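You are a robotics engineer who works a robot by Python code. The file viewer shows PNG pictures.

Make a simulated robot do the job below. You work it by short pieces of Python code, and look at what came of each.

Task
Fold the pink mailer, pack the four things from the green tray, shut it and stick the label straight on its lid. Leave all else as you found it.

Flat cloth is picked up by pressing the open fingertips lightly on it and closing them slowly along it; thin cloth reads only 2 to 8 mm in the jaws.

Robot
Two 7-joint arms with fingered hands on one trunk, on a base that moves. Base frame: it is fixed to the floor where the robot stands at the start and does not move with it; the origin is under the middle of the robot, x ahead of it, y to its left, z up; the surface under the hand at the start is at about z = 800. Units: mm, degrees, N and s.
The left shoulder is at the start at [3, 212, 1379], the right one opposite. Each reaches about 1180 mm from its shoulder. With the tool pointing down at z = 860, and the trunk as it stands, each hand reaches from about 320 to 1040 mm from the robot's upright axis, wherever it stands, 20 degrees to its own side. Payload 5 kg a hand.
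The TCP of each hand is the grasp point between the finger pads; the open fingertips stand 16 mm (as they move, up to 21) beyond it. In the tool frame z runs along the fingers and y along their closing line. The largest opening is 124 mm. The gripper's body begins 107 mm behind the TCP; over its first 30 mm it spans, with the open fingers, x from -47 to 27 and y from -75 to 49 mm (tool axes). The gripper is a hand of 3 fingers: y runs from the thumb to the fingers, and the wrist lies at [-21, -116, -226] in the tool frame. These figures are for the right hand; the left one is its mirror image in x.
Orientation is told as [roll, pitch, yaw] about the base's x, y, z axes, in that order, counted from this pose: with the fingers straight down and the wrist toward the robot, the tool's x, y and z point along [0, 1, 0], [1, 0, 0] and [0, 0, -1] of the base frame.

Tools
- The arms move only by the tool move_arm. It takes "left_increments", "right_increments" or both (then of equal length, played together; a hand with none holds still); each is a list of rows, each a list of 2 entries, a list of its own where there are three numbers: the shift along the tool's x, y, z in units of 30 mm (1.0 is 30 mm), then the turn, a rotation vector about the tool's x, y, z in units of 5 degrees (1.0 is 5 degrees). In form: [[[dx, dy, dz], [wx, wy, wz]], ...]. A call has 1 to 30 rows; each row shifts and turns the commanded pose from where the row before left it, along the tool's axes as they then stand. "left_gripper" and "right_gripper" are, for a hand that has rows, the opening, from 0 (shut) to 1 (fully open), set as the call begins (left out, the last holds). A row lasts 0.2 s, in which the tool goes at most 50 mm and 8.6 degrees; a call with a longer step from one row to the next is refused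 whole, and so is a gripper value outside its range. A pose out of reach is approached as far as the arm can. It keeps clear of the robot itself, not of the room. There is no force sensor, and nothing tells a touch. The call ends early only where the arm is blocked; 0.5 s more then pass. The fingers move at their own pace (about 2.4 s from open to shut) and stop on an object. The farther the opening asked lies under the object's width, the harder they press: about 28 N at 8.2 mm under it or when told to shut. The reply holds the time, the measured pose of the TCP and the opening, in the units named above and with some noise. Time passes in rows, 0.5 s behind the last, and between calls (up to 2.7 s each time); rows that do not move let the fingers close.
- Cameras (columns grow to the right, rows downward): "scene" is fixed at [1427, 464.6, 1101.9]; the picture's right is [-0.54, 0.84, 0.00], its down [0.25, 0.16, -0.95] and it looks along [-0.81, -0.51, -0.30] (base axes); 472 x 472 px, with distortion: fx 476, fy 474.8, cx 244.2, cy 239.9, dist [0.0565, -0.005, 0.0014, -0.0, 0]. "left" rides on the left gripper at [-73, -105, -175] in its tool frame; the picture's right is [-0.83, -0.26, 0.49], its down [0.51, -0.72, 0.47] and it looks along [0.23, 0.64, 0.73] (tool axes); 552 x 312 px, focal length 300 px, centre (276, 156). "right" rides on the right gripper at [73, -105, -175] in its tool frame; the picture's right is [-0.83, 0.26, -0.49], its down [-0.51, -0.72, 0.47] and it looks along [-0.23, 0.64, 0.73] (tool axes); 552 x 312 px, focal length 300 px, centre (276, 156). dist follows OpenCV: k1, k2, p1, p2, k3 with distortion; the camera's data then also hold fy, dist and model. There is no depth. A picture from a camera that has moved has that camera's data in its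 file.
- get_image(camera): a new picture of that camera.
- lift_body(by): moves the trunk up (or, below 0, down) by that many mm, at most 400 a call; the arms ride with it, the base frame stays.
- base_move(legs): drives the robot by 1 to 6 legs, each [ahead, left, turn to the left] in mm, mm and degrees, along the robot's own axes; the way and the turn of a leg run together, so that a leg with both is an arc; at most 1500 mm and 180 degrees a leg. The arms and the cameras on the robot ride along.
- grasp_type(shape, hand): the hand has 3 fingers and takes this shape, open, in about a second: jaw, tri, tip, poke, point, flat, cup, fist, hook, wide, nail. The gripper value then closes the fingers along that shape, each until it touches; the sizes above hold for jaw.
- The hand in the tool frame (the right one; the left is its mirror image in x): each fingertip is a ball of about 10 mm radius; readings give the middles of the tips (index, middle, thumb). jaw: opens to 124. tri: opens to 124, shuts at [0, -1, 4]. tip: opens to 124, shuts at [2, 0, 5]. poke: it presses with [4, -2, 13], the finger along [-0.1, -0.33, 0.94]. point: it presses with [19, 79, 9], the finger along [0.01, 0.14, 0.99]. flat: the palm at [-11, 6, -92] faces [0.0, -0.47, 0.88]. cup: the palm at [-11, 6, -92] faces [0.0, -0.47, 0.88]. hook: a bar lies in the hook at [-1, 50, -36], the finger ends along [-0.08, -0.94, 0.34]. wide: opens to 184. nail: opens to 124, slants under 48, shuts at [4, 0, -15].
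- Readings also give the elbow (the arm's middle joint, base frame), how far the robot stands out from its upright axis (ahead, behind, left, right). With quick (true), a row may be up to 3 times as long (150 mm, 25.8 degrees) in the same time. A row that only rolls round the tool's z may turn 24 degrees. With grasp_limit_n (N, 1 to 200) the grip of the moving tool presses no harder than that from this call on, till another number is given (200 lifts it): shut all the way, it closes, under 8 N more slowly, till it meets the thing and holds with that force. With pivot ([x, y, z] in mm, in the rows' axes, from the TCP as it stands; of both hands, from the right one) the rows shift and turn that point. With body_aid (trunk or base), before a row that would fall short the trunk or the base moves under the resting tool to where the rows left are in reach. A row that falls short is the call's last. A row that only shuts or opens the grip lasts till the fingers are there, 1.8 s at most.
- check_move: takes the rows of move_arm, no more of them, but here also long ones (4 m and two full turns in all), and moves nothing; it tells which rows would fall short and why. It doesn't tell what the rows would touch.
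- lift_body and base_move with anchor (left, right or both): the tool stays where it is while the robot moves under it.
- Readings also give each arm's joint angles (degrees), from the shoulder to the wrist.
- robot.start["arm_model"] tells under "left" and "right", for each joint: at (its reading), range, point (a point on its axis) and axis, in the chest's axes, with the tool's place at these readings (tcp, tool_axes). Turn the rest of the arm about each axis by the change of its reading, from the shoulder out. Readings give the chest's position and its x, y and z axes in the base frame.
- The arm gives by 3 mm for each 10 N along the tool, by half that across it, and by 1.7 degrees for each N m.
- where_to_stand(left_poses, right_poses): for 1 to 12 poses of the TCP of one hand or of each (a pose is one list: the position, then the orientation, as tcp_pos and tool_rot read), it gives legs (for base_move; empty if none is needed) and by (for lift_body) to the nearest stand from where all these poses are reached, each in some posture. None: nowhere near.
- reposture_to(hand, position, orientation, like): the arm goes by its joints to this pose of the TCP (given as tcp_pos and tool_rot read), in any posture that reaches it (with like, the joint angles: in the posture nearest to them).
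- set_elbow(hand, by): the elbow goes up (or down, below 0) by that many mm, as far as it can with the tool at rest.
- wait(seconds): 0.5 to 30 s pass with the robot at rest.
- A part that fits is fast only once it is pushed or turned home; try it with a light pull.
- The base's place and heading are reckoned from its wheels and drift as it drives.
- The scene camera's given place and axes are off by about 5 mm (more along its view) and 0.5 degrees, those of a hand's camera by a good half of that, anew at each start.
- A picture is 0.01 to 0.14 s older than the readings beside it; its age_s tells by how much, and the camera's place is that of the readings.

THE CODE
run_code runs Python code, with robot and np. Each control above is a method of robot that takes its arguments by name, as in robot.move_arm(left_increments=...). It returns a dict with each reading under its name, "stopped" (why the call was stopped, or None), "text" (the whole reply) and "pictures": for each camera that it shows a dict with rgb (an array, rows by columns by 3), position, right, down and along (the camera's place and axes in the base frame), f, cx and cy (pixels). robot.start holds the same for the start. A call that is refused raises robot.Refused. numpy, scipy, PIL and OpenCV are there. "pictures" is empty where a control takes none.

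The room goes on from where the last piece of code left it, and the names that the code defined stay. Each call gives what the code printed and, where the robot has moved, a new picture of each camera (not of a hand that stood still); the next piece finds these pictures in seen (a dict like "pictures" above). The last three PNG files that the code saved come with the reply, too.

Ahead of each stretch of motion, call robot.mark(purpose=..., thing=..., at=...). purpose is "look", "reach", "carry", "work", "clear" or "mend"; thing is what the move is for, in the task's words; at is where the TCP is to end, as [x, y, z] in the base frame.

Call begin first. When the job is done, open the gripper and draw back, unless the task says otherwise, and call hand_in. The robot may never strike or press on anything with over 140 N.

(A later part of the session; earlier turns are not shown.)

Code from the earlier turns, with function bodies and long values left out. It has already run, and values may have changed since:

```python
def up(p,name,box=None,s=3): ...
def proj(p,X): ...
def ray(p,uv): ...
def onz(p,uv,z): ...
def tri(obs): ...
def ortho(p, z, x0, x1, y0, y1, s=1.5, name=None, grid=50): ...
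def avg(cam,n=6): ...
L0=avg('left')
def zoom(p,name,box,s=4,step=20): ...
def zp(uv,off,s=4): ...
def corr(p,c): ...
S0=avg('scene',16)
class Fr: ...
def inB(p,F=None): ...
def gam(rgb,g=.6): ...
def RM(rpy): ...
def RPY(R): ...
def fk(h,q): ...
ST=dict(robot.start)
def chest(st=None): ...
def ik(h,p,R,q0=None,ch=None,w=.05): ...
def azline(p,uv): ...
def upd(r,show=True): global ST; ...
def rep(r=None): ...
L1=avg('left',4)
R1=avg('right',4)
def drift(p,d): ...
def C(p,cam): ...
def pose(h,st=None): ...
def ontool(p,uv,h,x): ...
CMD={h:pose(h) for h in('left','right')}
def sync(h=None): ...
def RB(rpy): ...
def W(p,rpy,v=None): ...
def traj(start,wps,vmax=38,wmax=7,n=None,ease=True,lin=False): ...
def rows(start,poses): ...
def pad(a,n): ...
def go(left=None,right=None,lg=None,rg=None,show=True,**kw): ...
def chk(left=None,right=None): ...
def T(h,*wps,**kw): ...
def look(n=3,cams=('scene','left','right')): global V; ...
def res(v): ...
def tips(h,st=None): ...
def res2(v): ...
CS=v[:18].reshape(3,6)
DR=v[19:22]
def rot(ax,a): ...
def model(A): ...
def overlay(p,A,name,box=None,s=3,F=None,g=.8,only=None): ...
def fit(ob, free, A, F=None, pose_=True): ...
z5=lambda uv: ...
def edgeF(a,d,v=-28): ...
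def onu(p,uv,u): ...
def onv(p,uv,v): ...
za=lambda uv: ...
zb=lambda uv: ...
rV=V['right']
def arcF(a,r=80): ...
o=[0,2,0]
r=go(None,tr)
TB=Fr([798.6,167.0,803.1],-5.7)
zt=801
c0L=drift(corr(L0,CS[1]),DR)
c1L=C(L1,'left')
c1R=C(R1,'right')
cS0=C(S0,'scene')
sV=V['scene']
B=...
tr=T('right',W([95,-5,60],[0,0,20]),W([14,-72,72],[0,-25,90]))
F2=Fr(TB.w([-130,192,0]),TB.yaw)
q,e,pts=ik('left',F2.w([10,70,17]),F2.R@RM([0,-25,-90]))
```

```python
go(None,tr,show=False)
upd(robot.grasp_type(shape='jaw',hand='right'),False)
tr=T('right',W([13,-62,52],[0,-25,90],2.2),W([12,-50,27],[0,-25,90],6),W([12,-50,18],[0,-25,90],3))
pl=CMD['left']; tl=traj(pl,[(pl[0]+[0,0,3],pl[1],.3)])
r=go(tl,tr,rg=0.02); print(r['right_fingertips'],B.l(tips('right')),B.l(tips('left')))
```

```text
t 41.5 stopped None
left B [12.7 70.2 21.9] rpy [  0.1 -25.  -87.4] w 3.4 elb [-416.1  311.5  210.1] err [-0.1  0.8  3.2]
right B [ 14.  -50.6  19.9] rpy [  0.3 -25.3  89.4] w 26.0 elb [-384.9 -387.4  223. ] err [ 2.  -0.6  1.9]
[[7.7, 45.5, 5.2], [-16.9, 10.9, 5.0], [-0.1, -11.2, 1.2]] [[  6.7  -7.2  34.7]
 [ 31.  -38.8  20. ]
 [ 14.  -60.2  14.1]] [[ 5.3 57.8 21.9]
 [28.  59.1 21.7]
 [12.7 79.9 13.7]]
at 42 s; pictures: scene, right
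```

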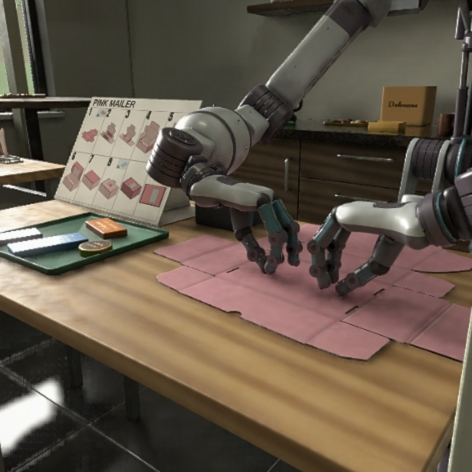

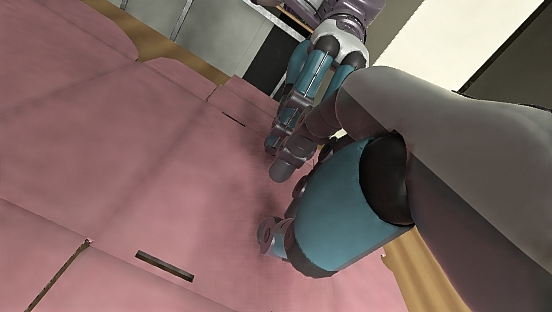

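```python
def carry(h,Fa,Fb,n=14,dz=0):
    p,R=CMD[h]; pl=Fa.l(p); Rl=Fa.R.T@R; out=[]
    for i in range(1,n+1):
        t=.5-.5*np.cos(np.pi*i/n); F=Fr(Fa.c+(Fb.c-Fa.c)*t,Fa.yaw+(Fb.yaw-Fa.yaw)*t)
        out.append((F.w(pl+[0,0,dz*min(1,i/2)]),F.R@Rl))
    return out
robot.mark(purpose='work',thing='pink mailer: slide the blank to the table edge',at=F2.w([12,-50,18]).tolist())
tl=carry('left',B,F2,16); tr=carry('right',B,F2,16,-.7); chk(tl,tr)
B=F2
r=go(tl,tr); print(r['right_fingertips'],B.l(tips('right')),B.l(tips('left')))
look(2)
overlay(V['scene'],{},'a.png',(200,150,472,380),5); overlay(V['left'],{},'b.png',None,2.5); overlay(V['right'],{},'c.png',None,2.5)
```

```text
every row is in reach
left fingertips at the last pose, as now bent (base frame): [[699.0, 430.0, 823.0], [722.0, 427.0, 824.0], [708.0, 449.0, 815.0]]
right fingertips at the last pose, as now bent (base frame): [[691.0, 348.0, 829.0], [714.0, 330.0, 822.0], [695.0, 310.0, 815.0]]
t 46.7 stopped None
left B [12.2 70.9 21.2] rpy [ -0.2 -24.9 -87.4] w 1.9 elb [-417.8  265.4  178.2] err [-0.6  1.5  2.5]
right B [ 14.5 -52.6  21.4] rpy [  0.2 -25.   89.8] w 2.9 elb [-319.4 -515.6  174. ] err [ 2.5 -2.6  4.1]
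[[9.2, 11.5, 4.9], [-15.6, 10.1, 4.5], [1.2, -12.5, 3.5]] [[  5.3 -40.1  21.8]
 [ 30.1 -41.6  21.5]
 [ 13.2 -62.4  12.9]] [[ 4.7 58.5 21.2]
 [27.4 59.8 20.9]
 [11.9 79.9 12.2]]
at 47 s; pictures: scene, right, left, a.png, b.png, c.png
```

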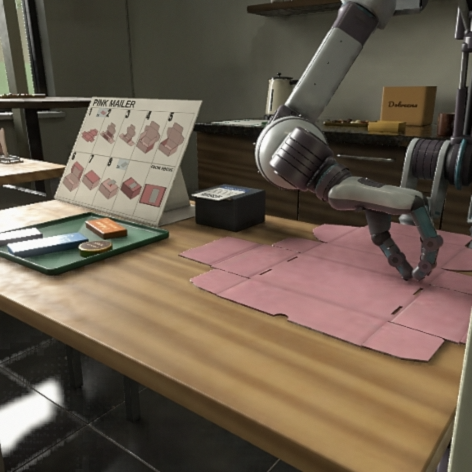

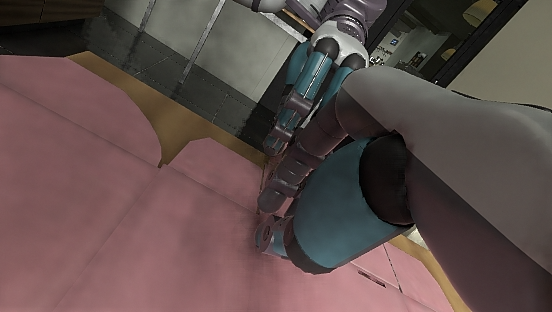

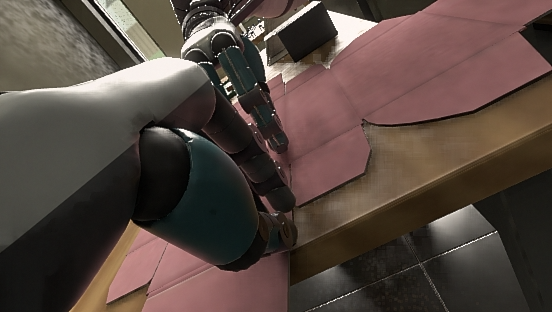

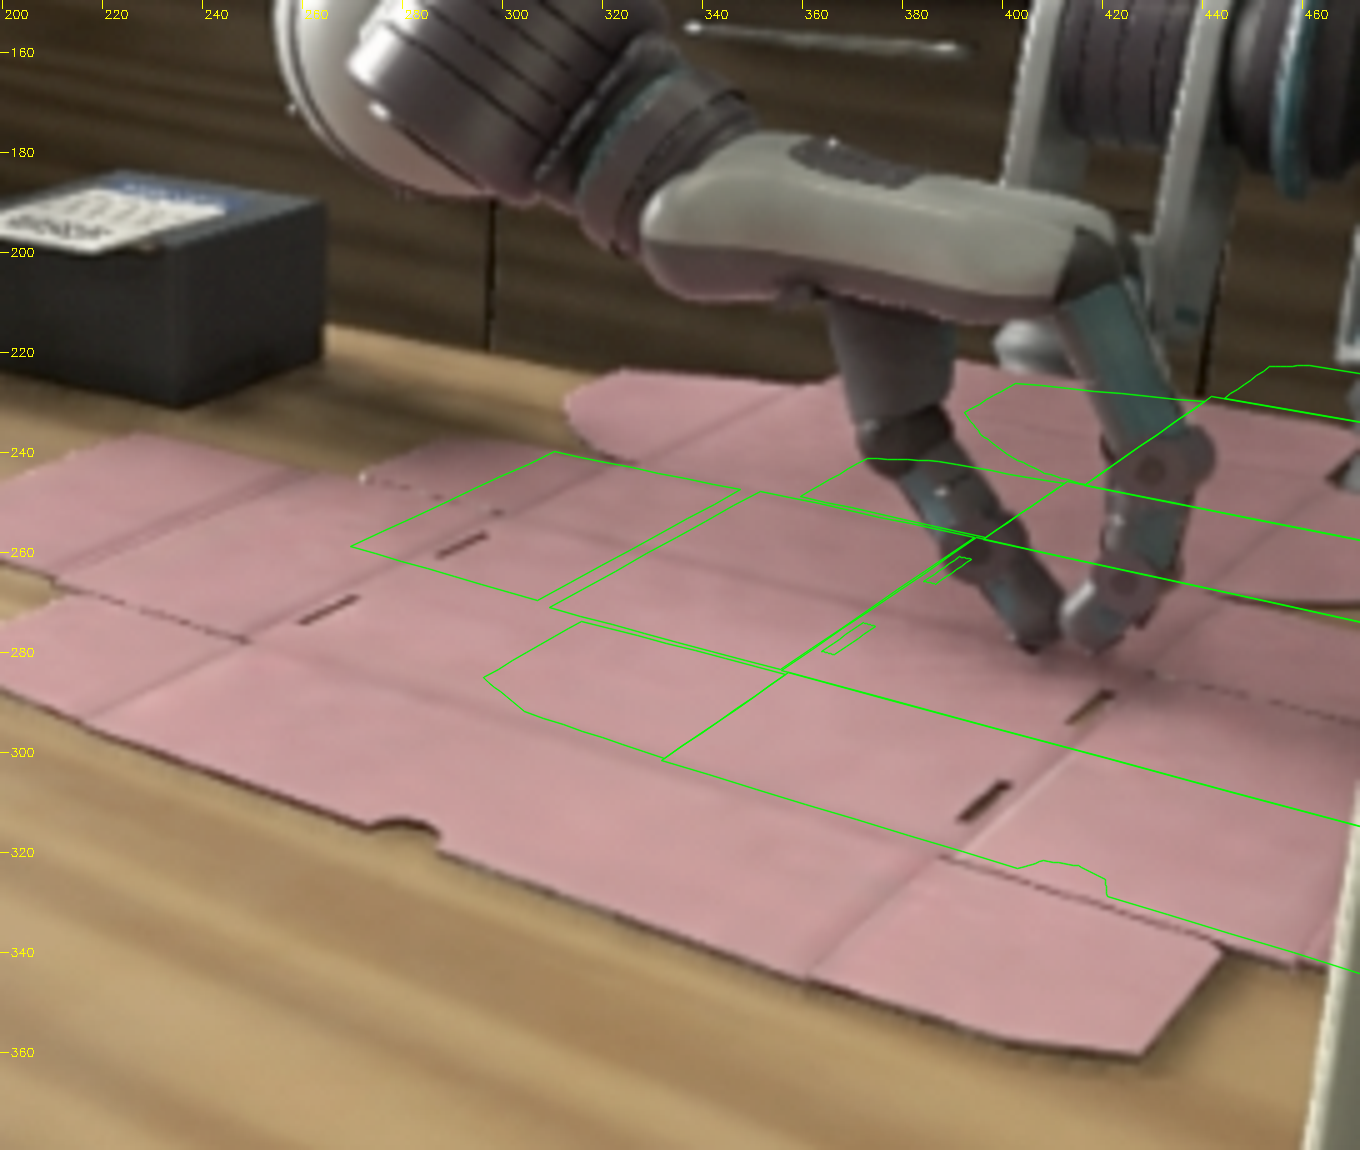

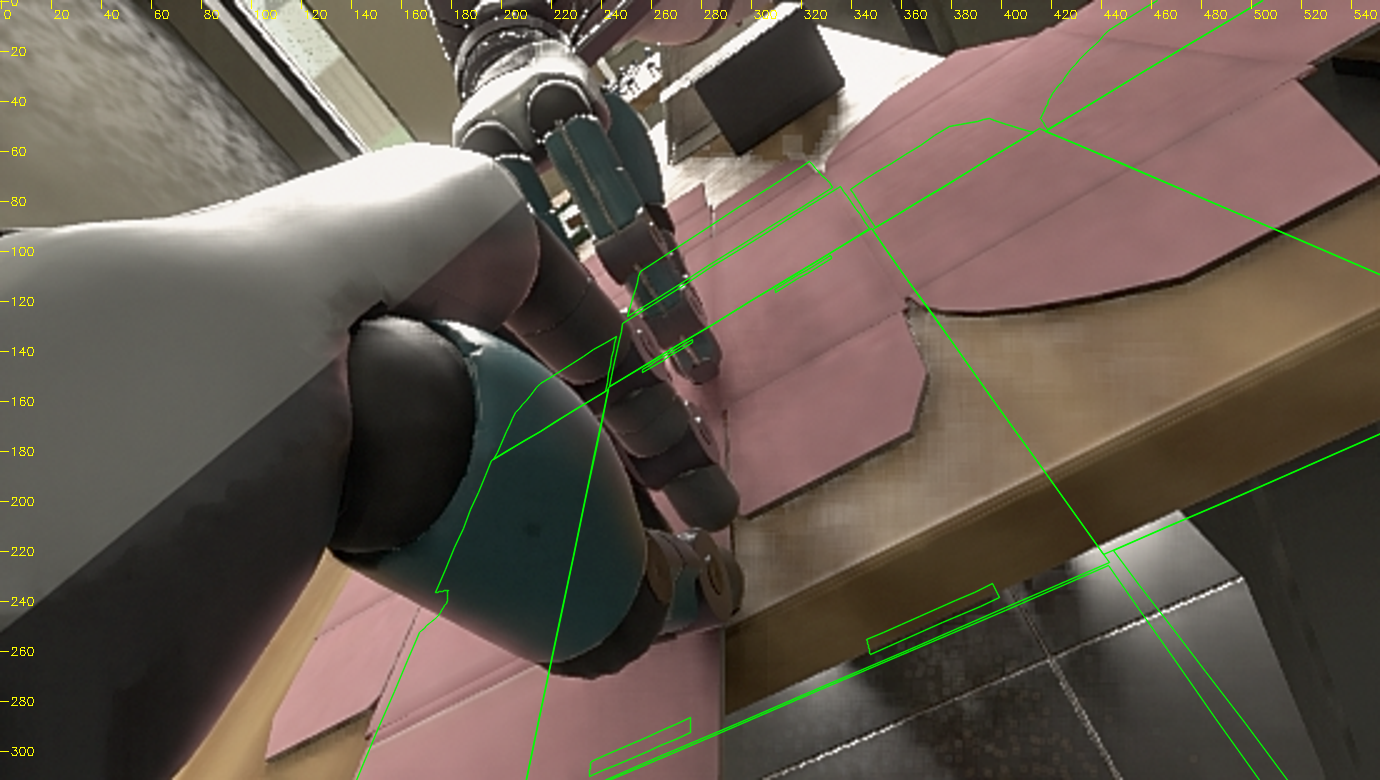

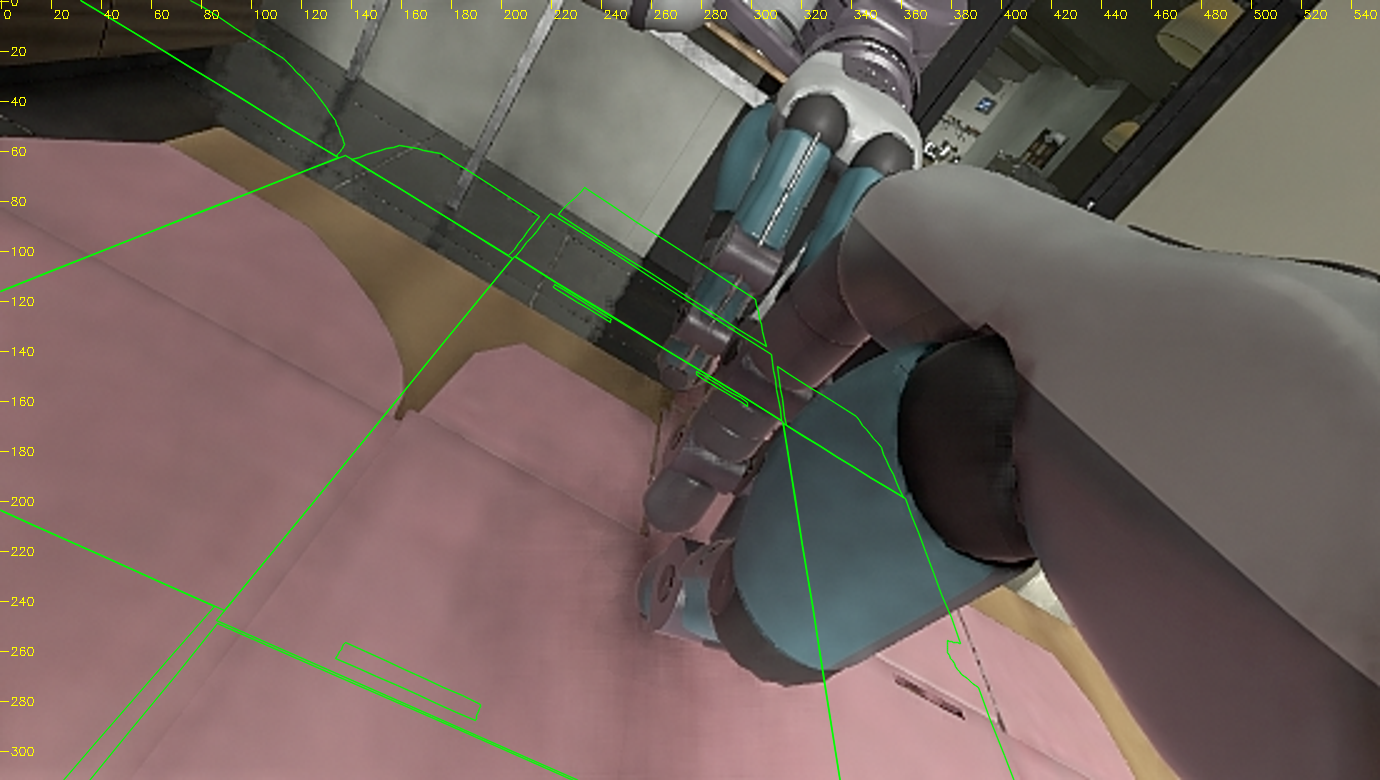

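```python
sV=V['scene']; z5b=lambda uv:zp(uv,(200,150),5)
B,A=fit([(sV,'base',(40,111.8),z5b((985,802))),(sV,'base',(-40,111.8),z5b((1090,707))),(sV,'base',(40,-111.8),z5b((329,610))),(sV,'base',(-40,-111.8),z5b((463,545))),(sV,'F',(159.5,114.5),z5b((804,977))),(sV,'F',(159.5,11.4),z5b((438,851))),(sV,'base',(78,116),z5b((937,855)))],['F'],{})
print(TB.l(B.c),B.yaw-TB.yaw)
def WF(F,p,rpy,v=None): return (F.w(p),F.R@RM(rpy),v)
robot.mark(purpose='mend',thing='pink mailer (base): press with the finger pads to slide it on',at=B.w([-5,-180,45]).tolist())
tl=T('left',WF(F2,[18,76,50],[0,-22,-83]),WF(F2,[70,100,85],[0,0,-45]),WF(F2,[140,108,70],[0,25,0]))
tr=T('right',WF(F2,[18,-62,50],[0,-22,90]),W([-5,-180,45],[0,5,90]),n=len(tl))
chk(tl,tr)
go(tl,tr,show=False)
upd(robot.grasp_type(shape='flat',hand='right'),False)
r=upd(robot.grasp_type(shape='nail',hand='left')); print(r['right_fingertips'],B.l(tips('right')),r['left_fingertips'])
```

```text
fit [759.2 218.2 803.1] -5.91 {'F': -0.1} res [-0.1 -0.4 -0.2  0.2  0.1  0.1 -0.3  0.2 -0.8  0.2  0.  -0.3  1.4 -0.1]
[-44.3  47.    0. ] -0.21100166474785986
every row is in reach
left fingertips at the last pose, as now bent (base frame): [[844.0, 457.0, 866.0], [847.0, 480.0, 866.0], [826.0, 467.0, 876.0]]
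right fingertips at the last pose, as now bent (base frame): [[729.0, 51.0, 843.0], [753.0, 47.0, 843.0], [734.0, 26.0, 846.0]]
t 52.9 stopped None
left B [ 52.3 255.9  71.1] rpy [ 0.2 25.2  0. ] w 113.6 elb [-379.3  352.2  224.8] err [-1.   2.7  1.1]
right B [  -3.7 -178.2   46.8] rpy [ 0.3  5.  89.8] w 0.2 elb [-364.5 -497.2  279. ] err [1.3 1.8 1.8]
[[15.8, 118.8, -29.8], [-15.4, 130.6, -23.4], [51.9, 69.9, -57.3]] [[ -18.9  -57.2   66.2]
 [  12.3  -46.1   58.6]
 [ -55.  -103.4   98.1]] [[-1.0, 67.7, 5.0], [13.2, -3.7, -56.2], [-0.2, -70.9, 2.8]]
at 53 s; pictures: scene, right, left
```

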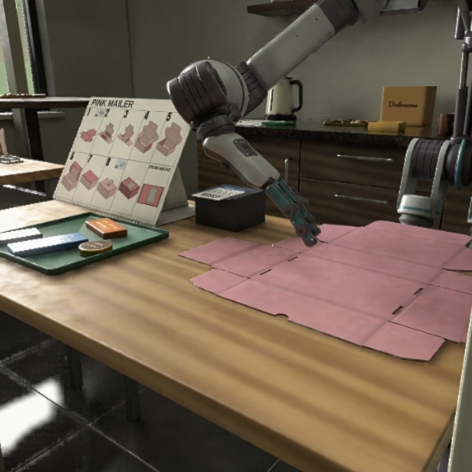

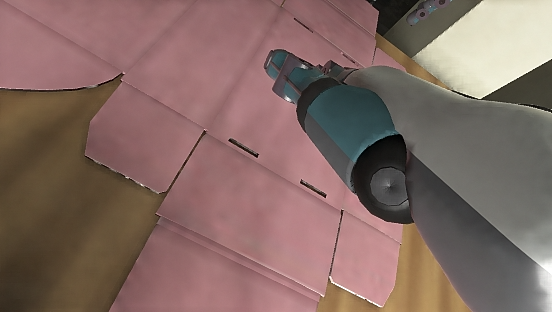

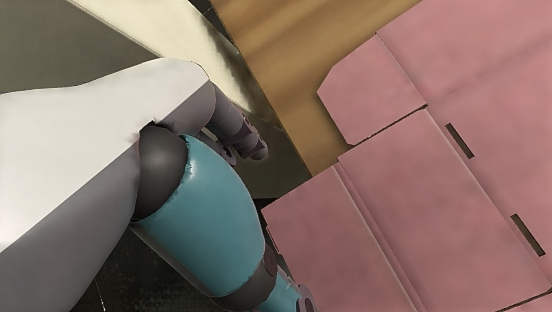

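```python
sync()
def WT(h,i,p,rpy,v=None,F=None,tip=None):
    F=F or B; R=F.R@(RM(rpy) if np.ndim(rpy)==1 else rpy); t=np.array(tip if tip is not None else ST[h+'_fingertips'][i],float)
    return (F.w(p)-R@t,R,v)
o=[-9,6,90]
tr=T('right',WT('right',1,[18,-42,20],o,14),WT('right',1,[18,-42,4.5],o,5))
robot.mark(purpose='reach',thing='pink mailer (base)',at=tr[-1][0].tolist())
r=go(traj(CMD['left'],[CMD['left']]),tr,lg=0.35); print(r['right_fingertips'],B.l(tips('right')),r['left_fingertips'])
```

```text
t 55.9 stopped None
left B [ 51.9 255.8  70.7] rpy [ 0.2 25.2  0. ] w 38.7 elb [-381.9  352.4  220.9] err [-0.4 -0.1 -0.4]
right B [   6.  -175.6   -7. ] rpy [-8.9  5.2 90.2] w 0.2 elb [-387.1 -495.   262.8] err [-0.4 -1.   0.2]
[[15.8, 118.8, -29.8], [-15.9, 131.4, -24.8], [50.4, 69.1, -58.3]] [[ -14.6  -54.9    9.1]
 [  17.4  -42.2    7.9]
 [ -53.1 -102.5   36.3]] [[-3.9, 26.9, -16.0], [12.9, -4.9, -58.7], [-2.4, -28.5, -16.6]]
at 56 s; pictures: scene, right, left
```

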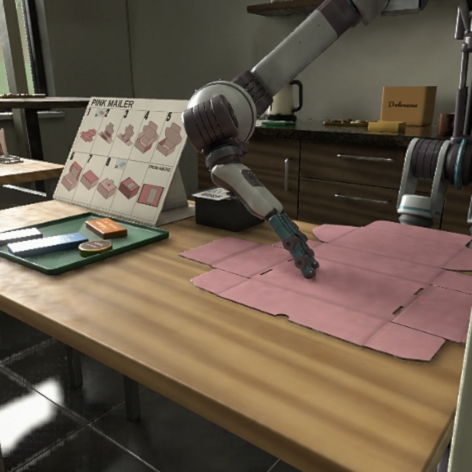

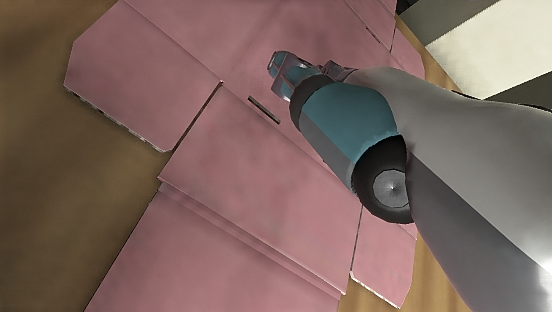

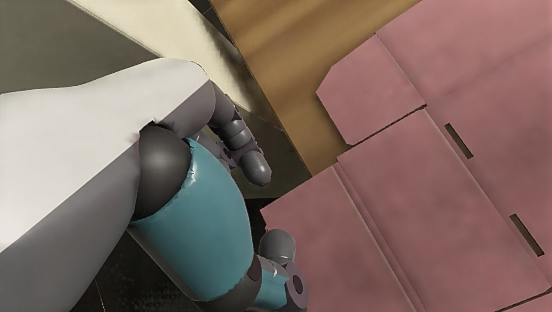

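```python
robot.mark(purpose='work',thing='pink mailer: slide the blank to the table edge',at=F2.w(B.l(CMD['right'][0])).tolist())
p,R=CMD['right']; pre=[(p+[0,0,-2.5],R),(p+[0,0,-5],R)]
CMD['right']=pre[-1]; tr=pre+carry('right',B,F2,13); CMD['right']=(p,R)
B=F2
r=go(None,tr); print(r['right_fingertips'],B.l(tips('right')))
look(2)
overlay(V['scene'],{},'a.png',(200,150,472,380),5); overlay(V['left'],{},'b.png',None,2.5); overlay(V['right'],{},'c.png',None,2.5)
```

```text
t 59.2 stopped None
left B [138.8 110.5  71.1] rpy [ 0.2 25.2 -0.2] w 43.2 elb [-295.1  207.3  222. ] err [-0.2 -0.2  0. ]
right B [   7.7 -176.6   -9.9] rpy [-9.2  4.1 89.3] w 118.9 elb [-314.2 -592.4  218.6] err [ 1.2 -2.   2.3]
[[16.0, 118.9, -31.1], [-14.7, 130.2, -23.5], [50.4, 69.1, -58.3]] [[ -11.6  -55.7    9.7]
 [  20.   -45.     6.3]
 [ -50.5 -103.4   34.5]]
at 59 s; pictures: scene, right, left, a.png, b.png, c.png
```

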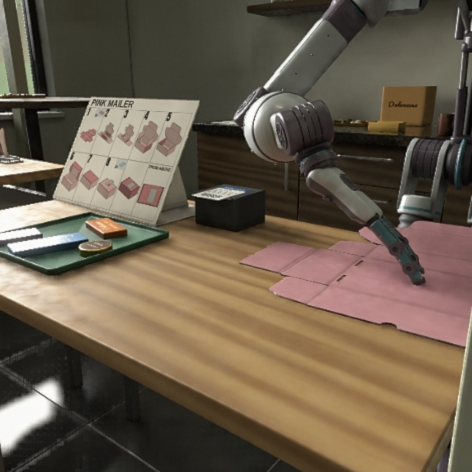

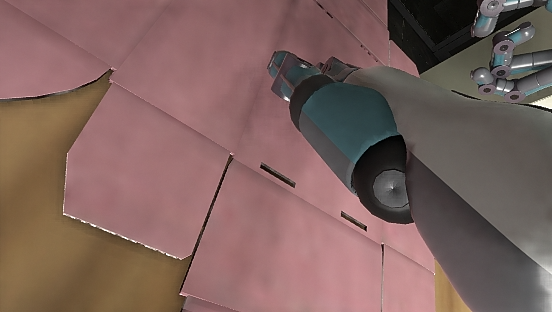

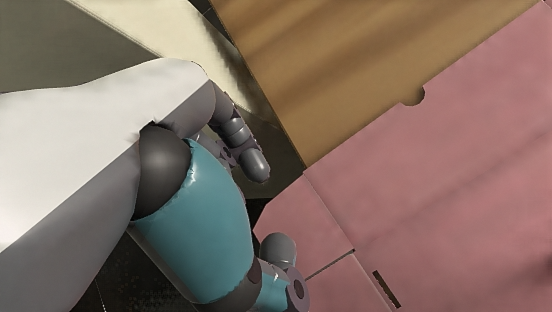

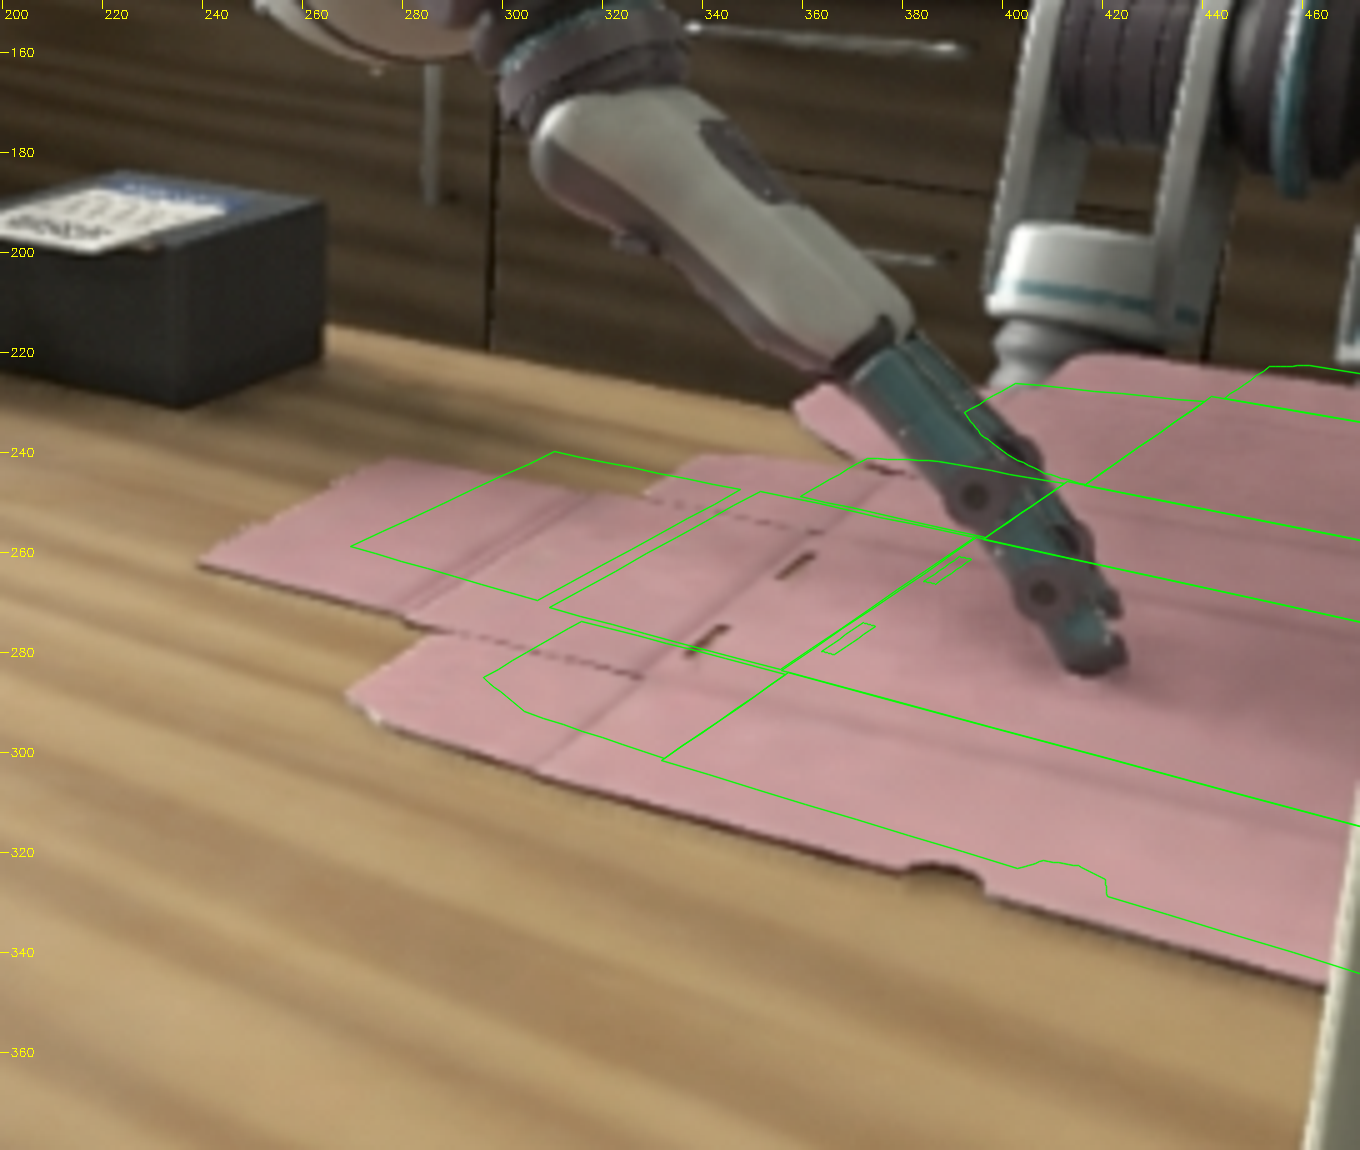

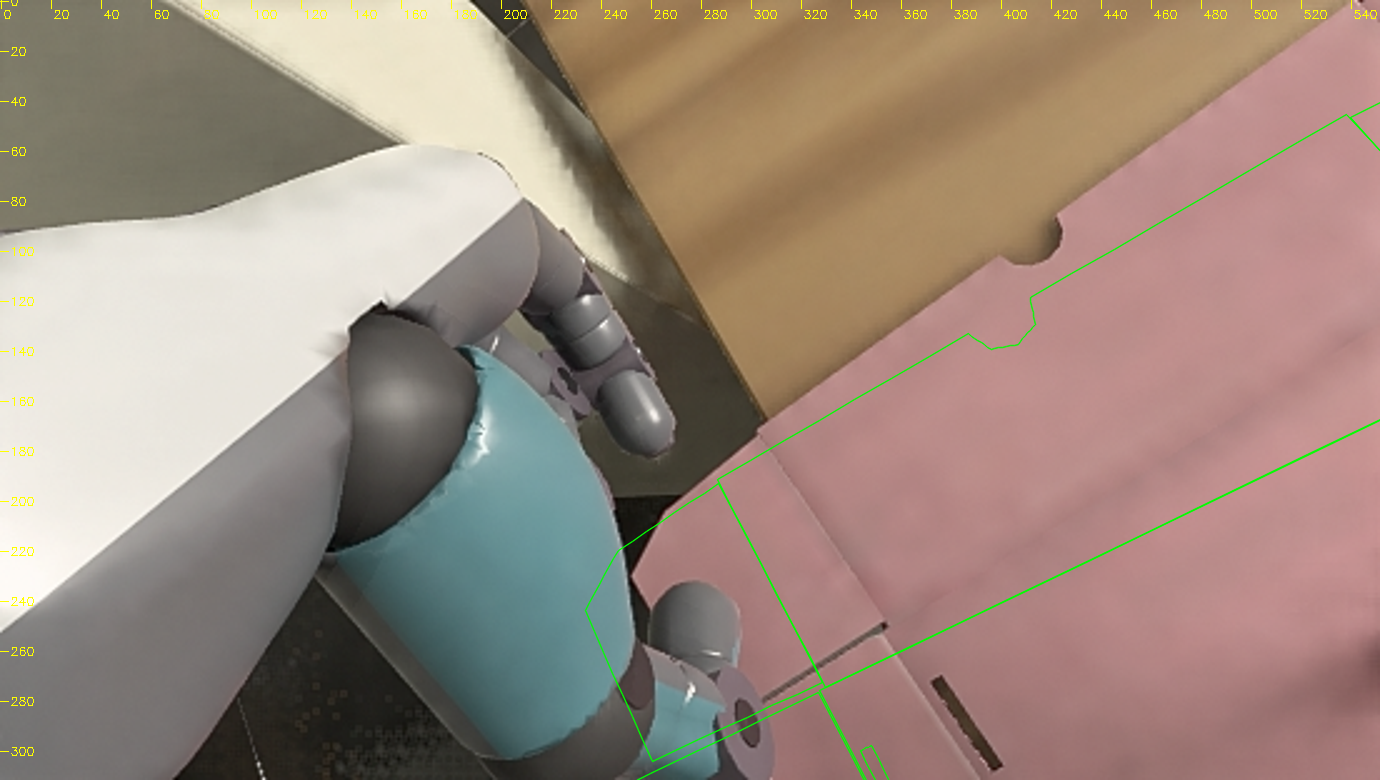

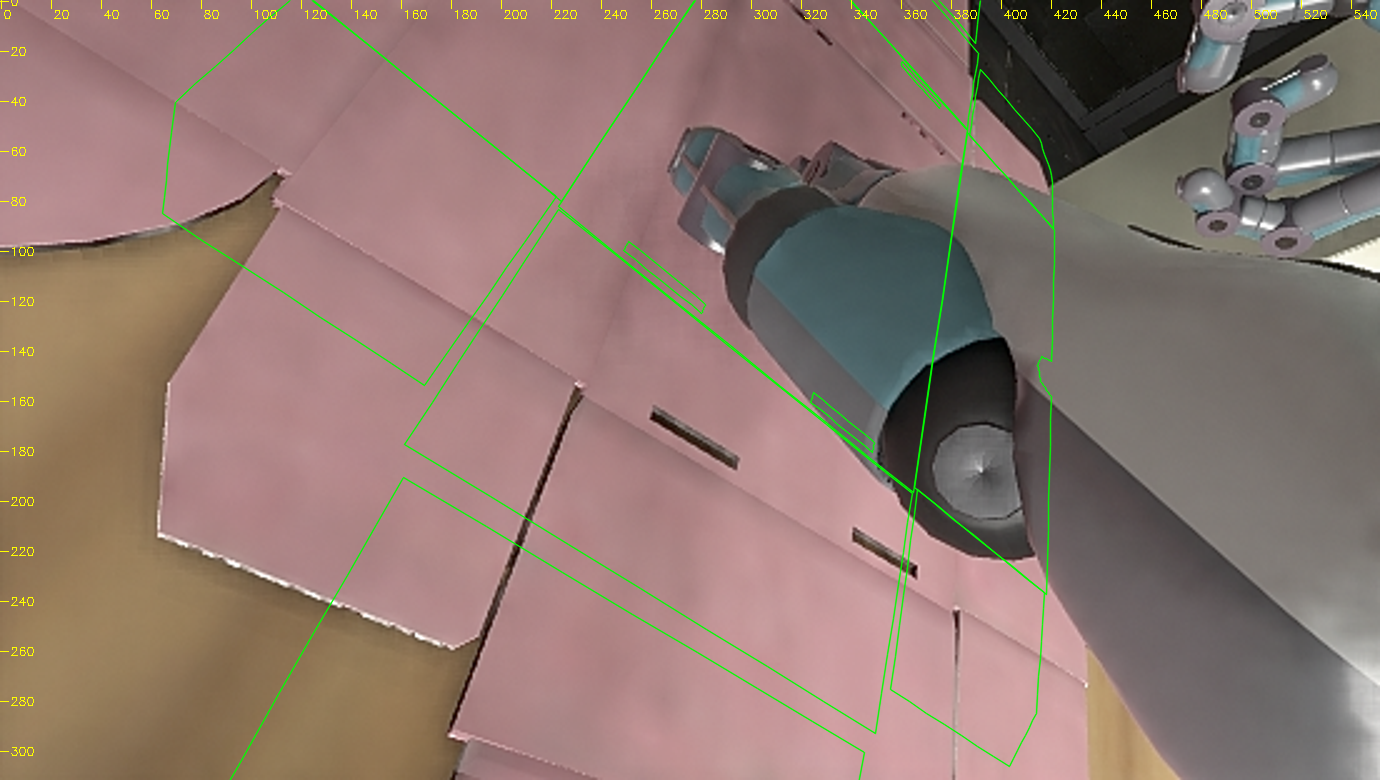

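```python
sV,lV,rV=V['scene'],V['left'],V['right']; z25=lambda uv:zp(uv,(0,0),2.5)
B,A=fit([(sV,'base',(40,-111.8),z5b((708,641))),(sV,'base',(-40,-111.8),z5b((796,566))),(sV,'oR',(70.5,-287.5),z5b((197,565))),(sV,'F',(159.5,11.4),z5b((984,891))),
 (lV,'F',(159.5,11.4),z25((999,255))),(lV,'F',(159.5,-11.4),z25((1056,215))),(lV,'F',(159.5,114.5),z25((757,430))),(lV,'base',(40,111.8),z25((966,723))),
 (rV,'base',(40,-111.8),z25((885,552))),(rV,'base',(-40,-111.8),z25((695,438)))],['F'],{})
print(TB.l(B.c),B.yaw-TB.yaw, 'pads',B.l(tips('right')))
print('table edge',[TB.l(onz(lV,z25(uv),801)) for uv in[(766,420),(650,212),(530,5)]],[B.l(onz(lV,z25(uv),801)) for uv in[(766,420),(650,212)]])
print('wall corner',TB.l(B.w([159.5,114.5,0])))
overlay(lV,A,'b.png',None,2.5); overlay(rV,A,'c.png',None,2.5)
zoom(gam(avg('right',8)['rgb'],.7),'a.png',(452,0,552,120),10,10)
```

```text
fit [704.3 331.7 803.1] -0.4 {'F': -0.0} res [ 0.7  0.1  0.8  0.4  1.6 -0.3  1.4  0.8  0.4 -0.1  1.1 -1.1  0.8 -0.4  1.2  0.7  0.7 -0.3  2.4 -0.2]
[-110.2  154.5    0. ] 5.2999109890516385 pads [[-32.9 -15.2   9.7]
 [ -0.4  -7.5   6.3]
 [-76.1 -59.1  34.5]]
table edge [array([ 40. , 279.6,  -2.1]), array([138.6, 279.8,  -2.1]), array([258.9, 281.8,  -2.1])] [array([161.1, 110.7,  -2.1]), array([259.4, 101.8,  -2.1])]
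wall corner [ 38.  283.2   0. ]
at 59 s; pictures: b.png, c.png, a.png
```

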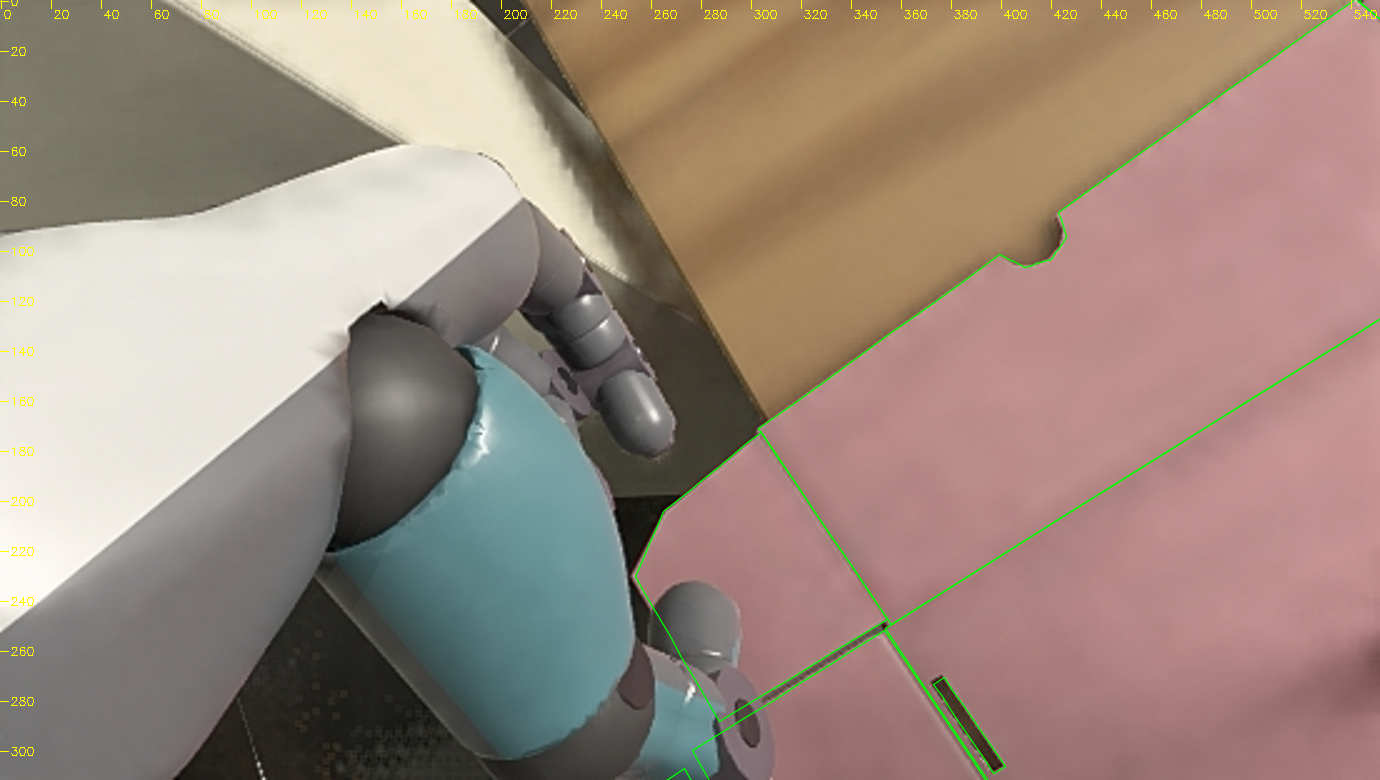

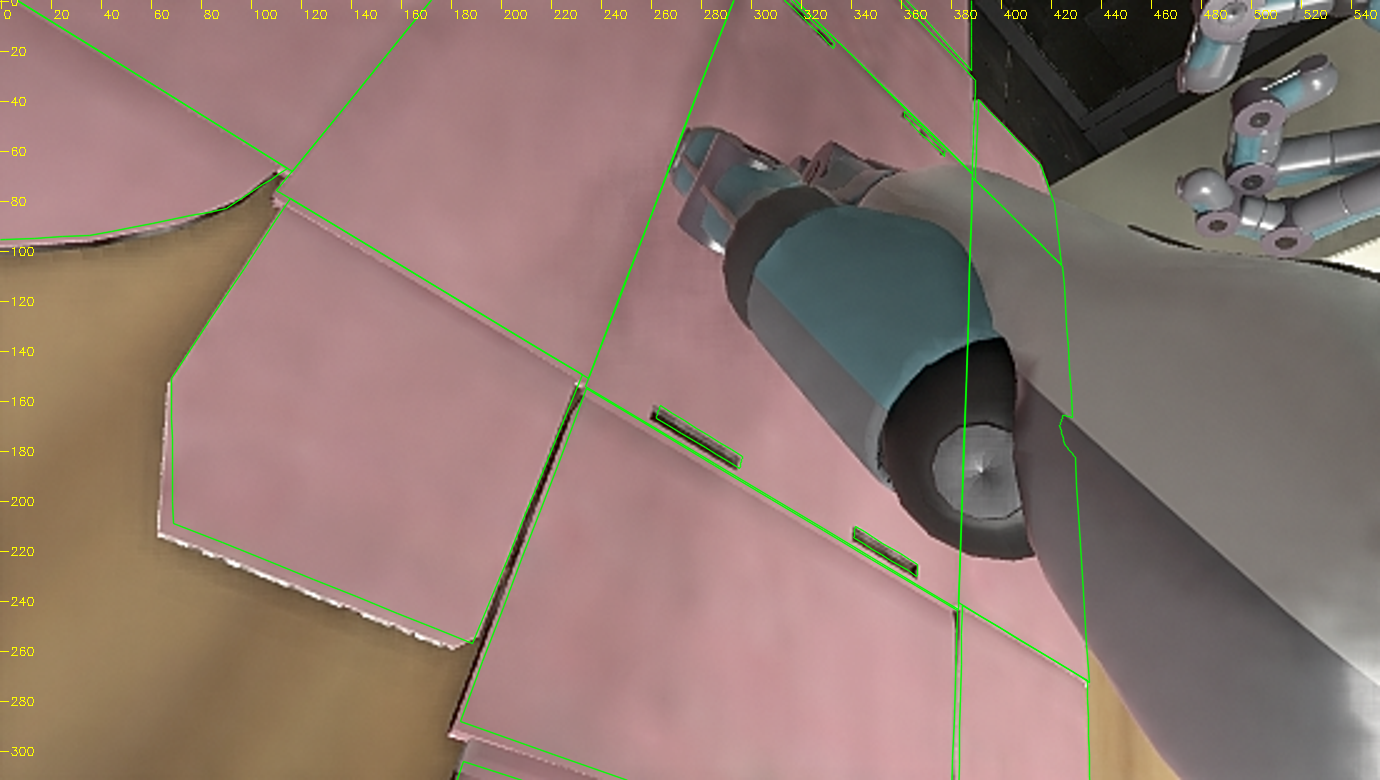

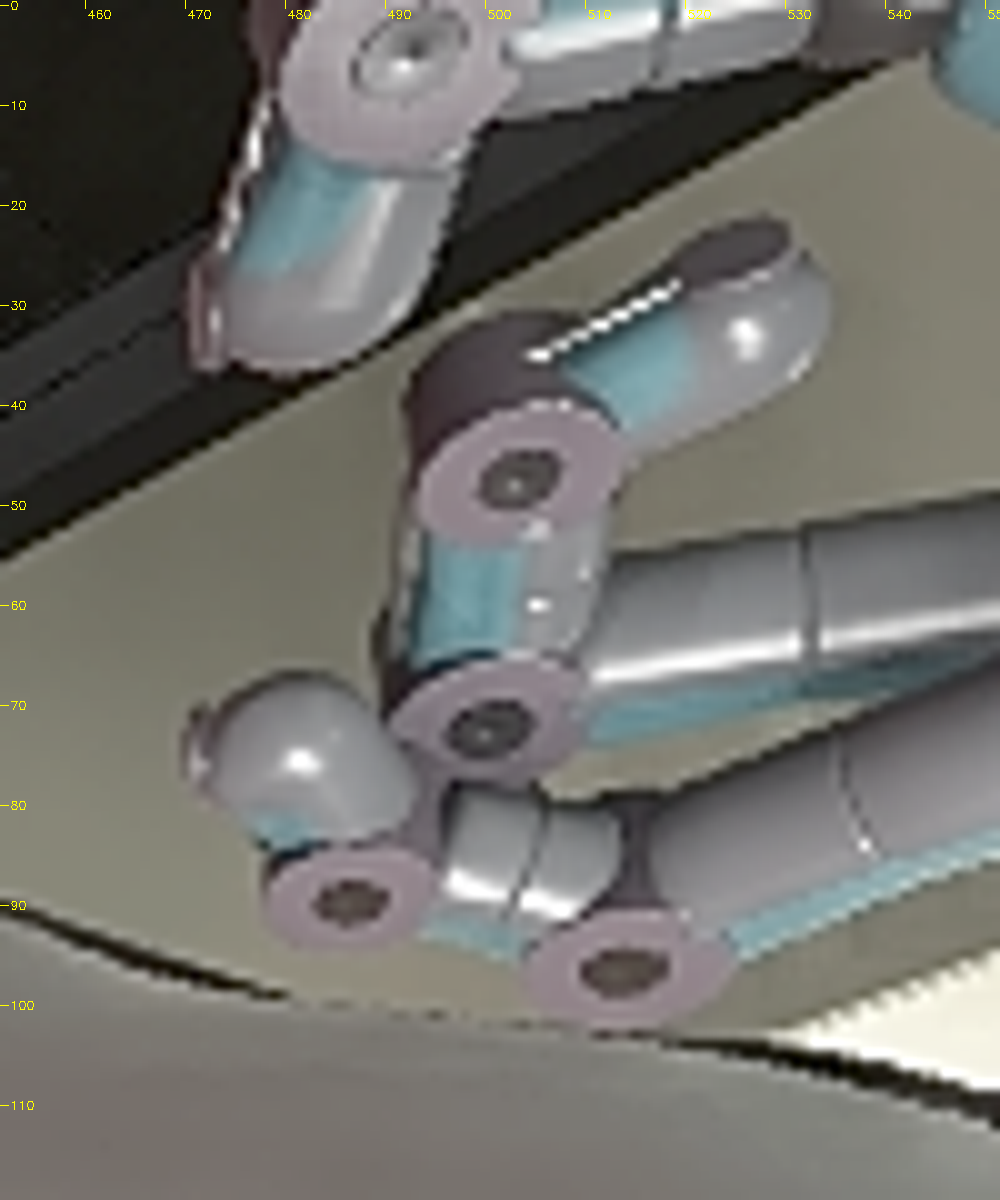

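```python
F3=Fr(B.c+TB.R@np.array([-14,31,0]),B.yaw-1)
robot.mark(purpose='work',thing='pink mailer: slide the blank to the table edge',at=F3.w(B.l(CMD['right'][0])).tolist())
tr=carry('right',B,F3,5); B=F3
r=go(None,tr); print(r['right_fingertips'],B.l(tips('right')))
look(2)
overlay(V['left'],{},'b.png',None,2.5); overlay(V['right'],{},'c.png',None,2.5)
```

```text
t 60.7 stopped None
left B [141.4 106.7  71.3] rpy [ 0.2 25.2 -4.5] w 43.2 elb [-283.9  235.7  222. ] err [-0.2 -0.2  0.2]
right B [ -25.6 -137.9   -9.4] rpy [-9.1  4.2 84. ] w 118.9 elb [-364.4 -545.1  210. ] err [ 0.3 -2.7  2.8]
[[16.0, 118.9, -31.1], [-15.4, 129.9, -23.7], [50.4, 69.1, -58.3]] [[-33.6 -15.7  10. ]
 [ -0.5  -8.4   6.9]
 [-76.7 -59.6  35. ]]
at 61 s; pictures: scene, right, b.png, c.png
```

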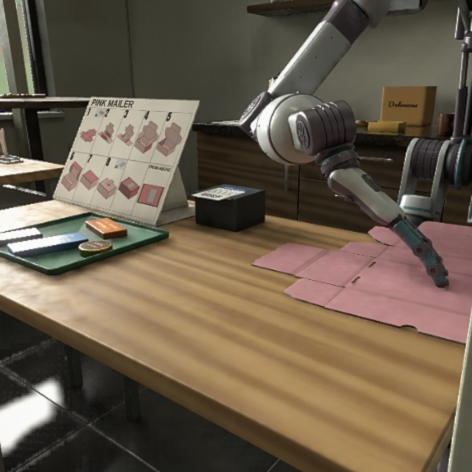

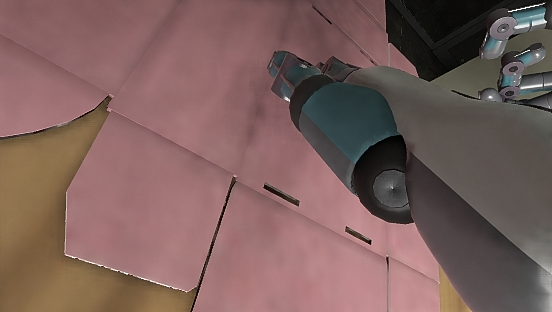

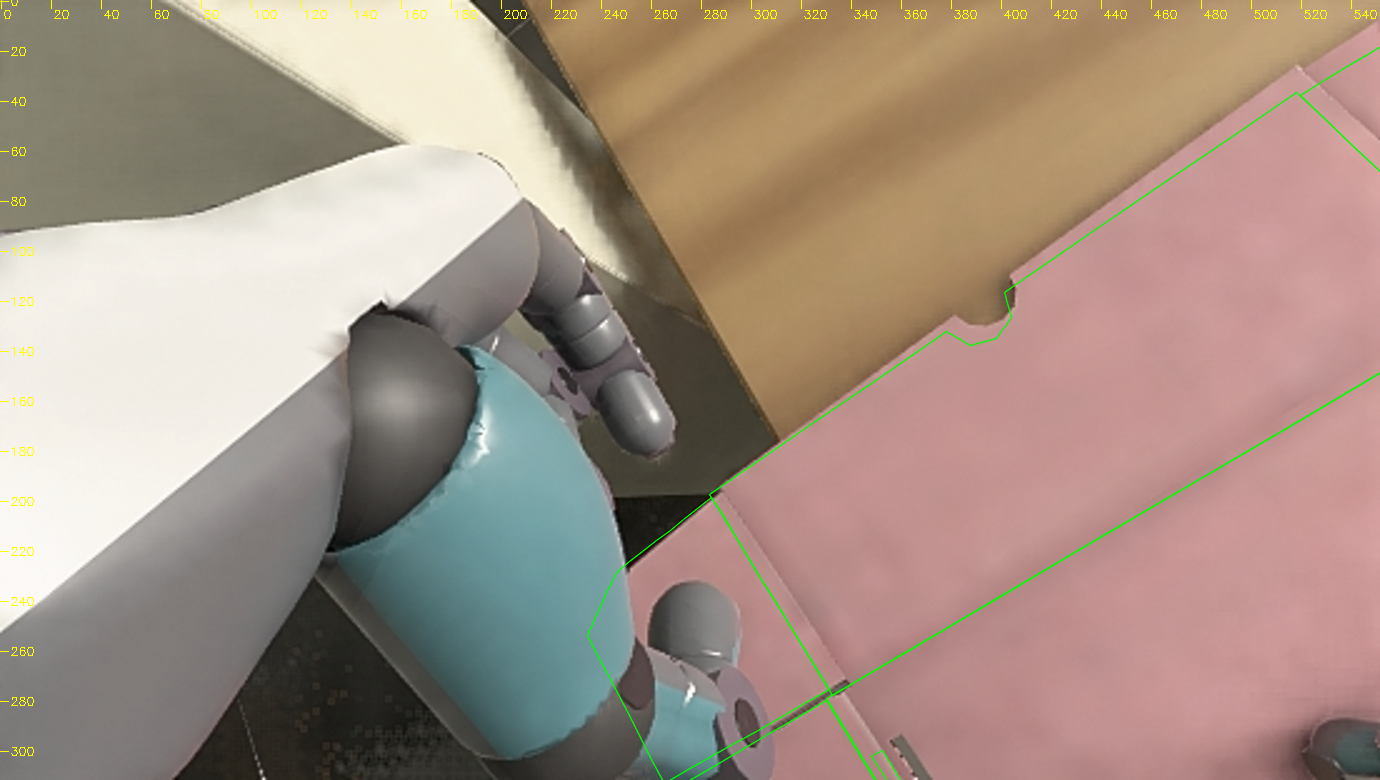

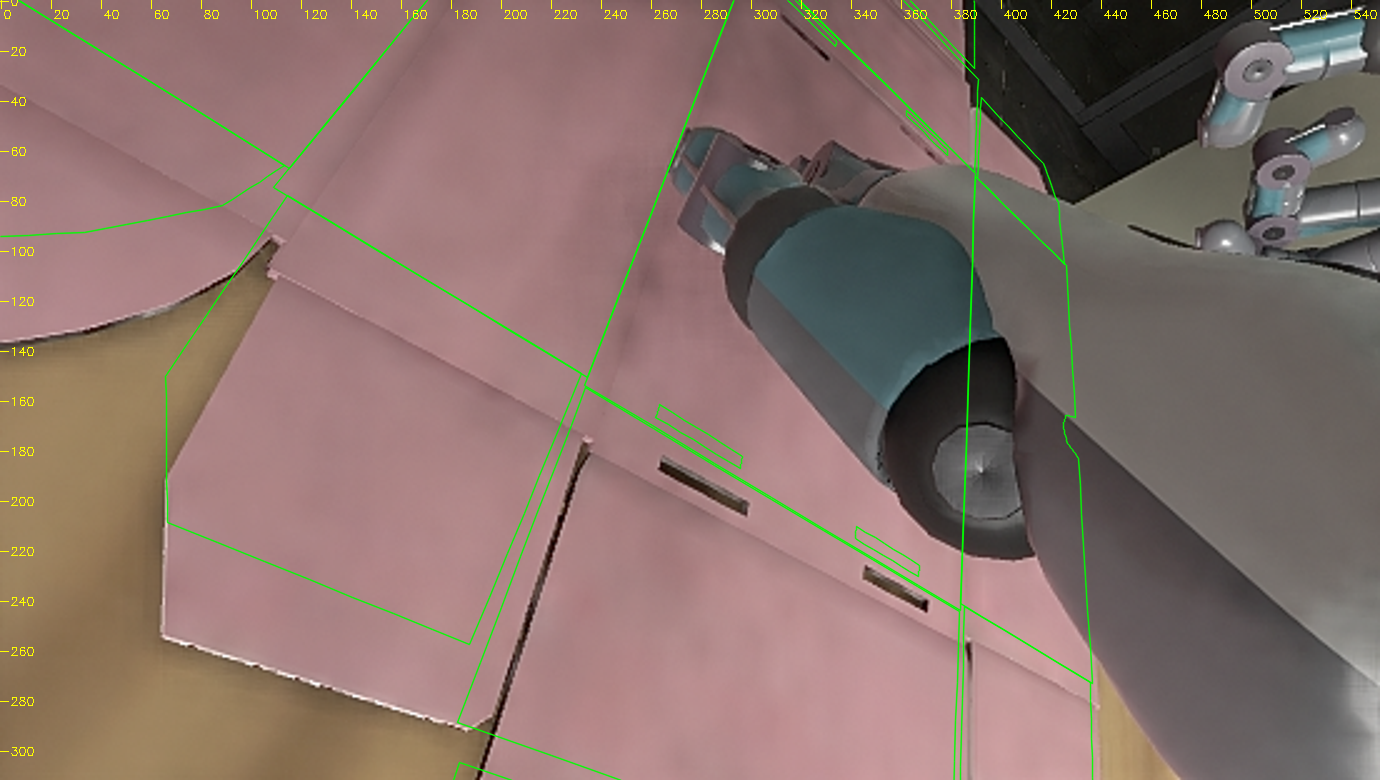

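```python
lV,rV=V['left'],V['right']
B,A=fit([(lV,'F',(159.5,11.4),z25((955,315))),(lV,'F',(159.5,-11.4),z25((1009,274))),(lV,'F',(159.5,114.5),z25((718,489))),(lV,'F',(159.5,-114.5),z25((1297,66))),(lV,'base',(78,116),z25((848,683))),
 (rV,'base',(40,-111.8),z25((896,588))),(rV,'base',(-40,-111.8),z25((704,486))),(rV,'base',(-78,-116),z25((588,441)))],[],{})
print(TB.l(B.c),B.yaw-TB.yaw,'edge in box',B.l(onz(lV,z25((779,439)),801)), ST['left_fingertips'])
tipL=[-3.9,30.3,-15.5]; o=[0,28,TB.yaw-B.yaw]
def ballF(a,v,r=69): a=np.radians(a); return [78+r*np.cos(a)+11*np.sin(a),v,-1+r*np.sin(a)-11*np.cos(a)]
wl=lambda p,v=None,oo=None:WT('left',0,p,oo or o,v,tip=tipL)
tl=T('left',wl([173,106,30],20),wl([173,106,-6],10),wl([168,106,-14.5],6),wl([149,107,-14.5],7))
robot.mark(purpose='reach',thing='pink mailer: front wall',at=tl[-1][0].tolist())
print([TB.l(w[0]+w[1]@np.array([47,49,-107])) for w in tl[::3]])
r=go(tl); print(B.l(tips('left')))
look(2,('left','right'))
overlay(V['left'],{},'b.png',None,2.5)
```

```text
fit [696.3 352.9 803.1] 0.48 {} res [ 0.4  0.4  1.5  0.1  2.  -0.7  0.2 -0.4  1.   1.6  1.5 -0.2  2.4 -0.4  1.8 -1.3]
[-120.3  174.9    0. ] 6.175318112153606 edge in box [162.   87.   -2.1] [[-2.6, 32.0, -13.7], [12.6, -4.0, -56.8], [-1.1, -31.0, -16.3]]
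[array([ 99. , 349.2, 134.5]), array([ 99.8, 349.8,  84.2]), array([ 98. , 349.6,  60.2]), array([ 80.4, 348.4,  57.5])]
t 63.4 stopped None
left B [118.9 114.6 -11.8] rpy [-0.1 27.5 -6. ] w 43.2 elb [-304.   252.6  199.6] err [3.3 0.  2.2]
right B [ -33.3 -125.3   -9.3] rpy [-9.   4.2 82.4] w 118.9 elb [-384.8 -521.9  210. ] err [-0.2 -2.   2.9]
[[153.1 108.4 -14.4]
 [142.7 124.8  40.4]
 [ 98.9 115.6  17. ]]
at 63 s; pictures: scene, left, b.png
```

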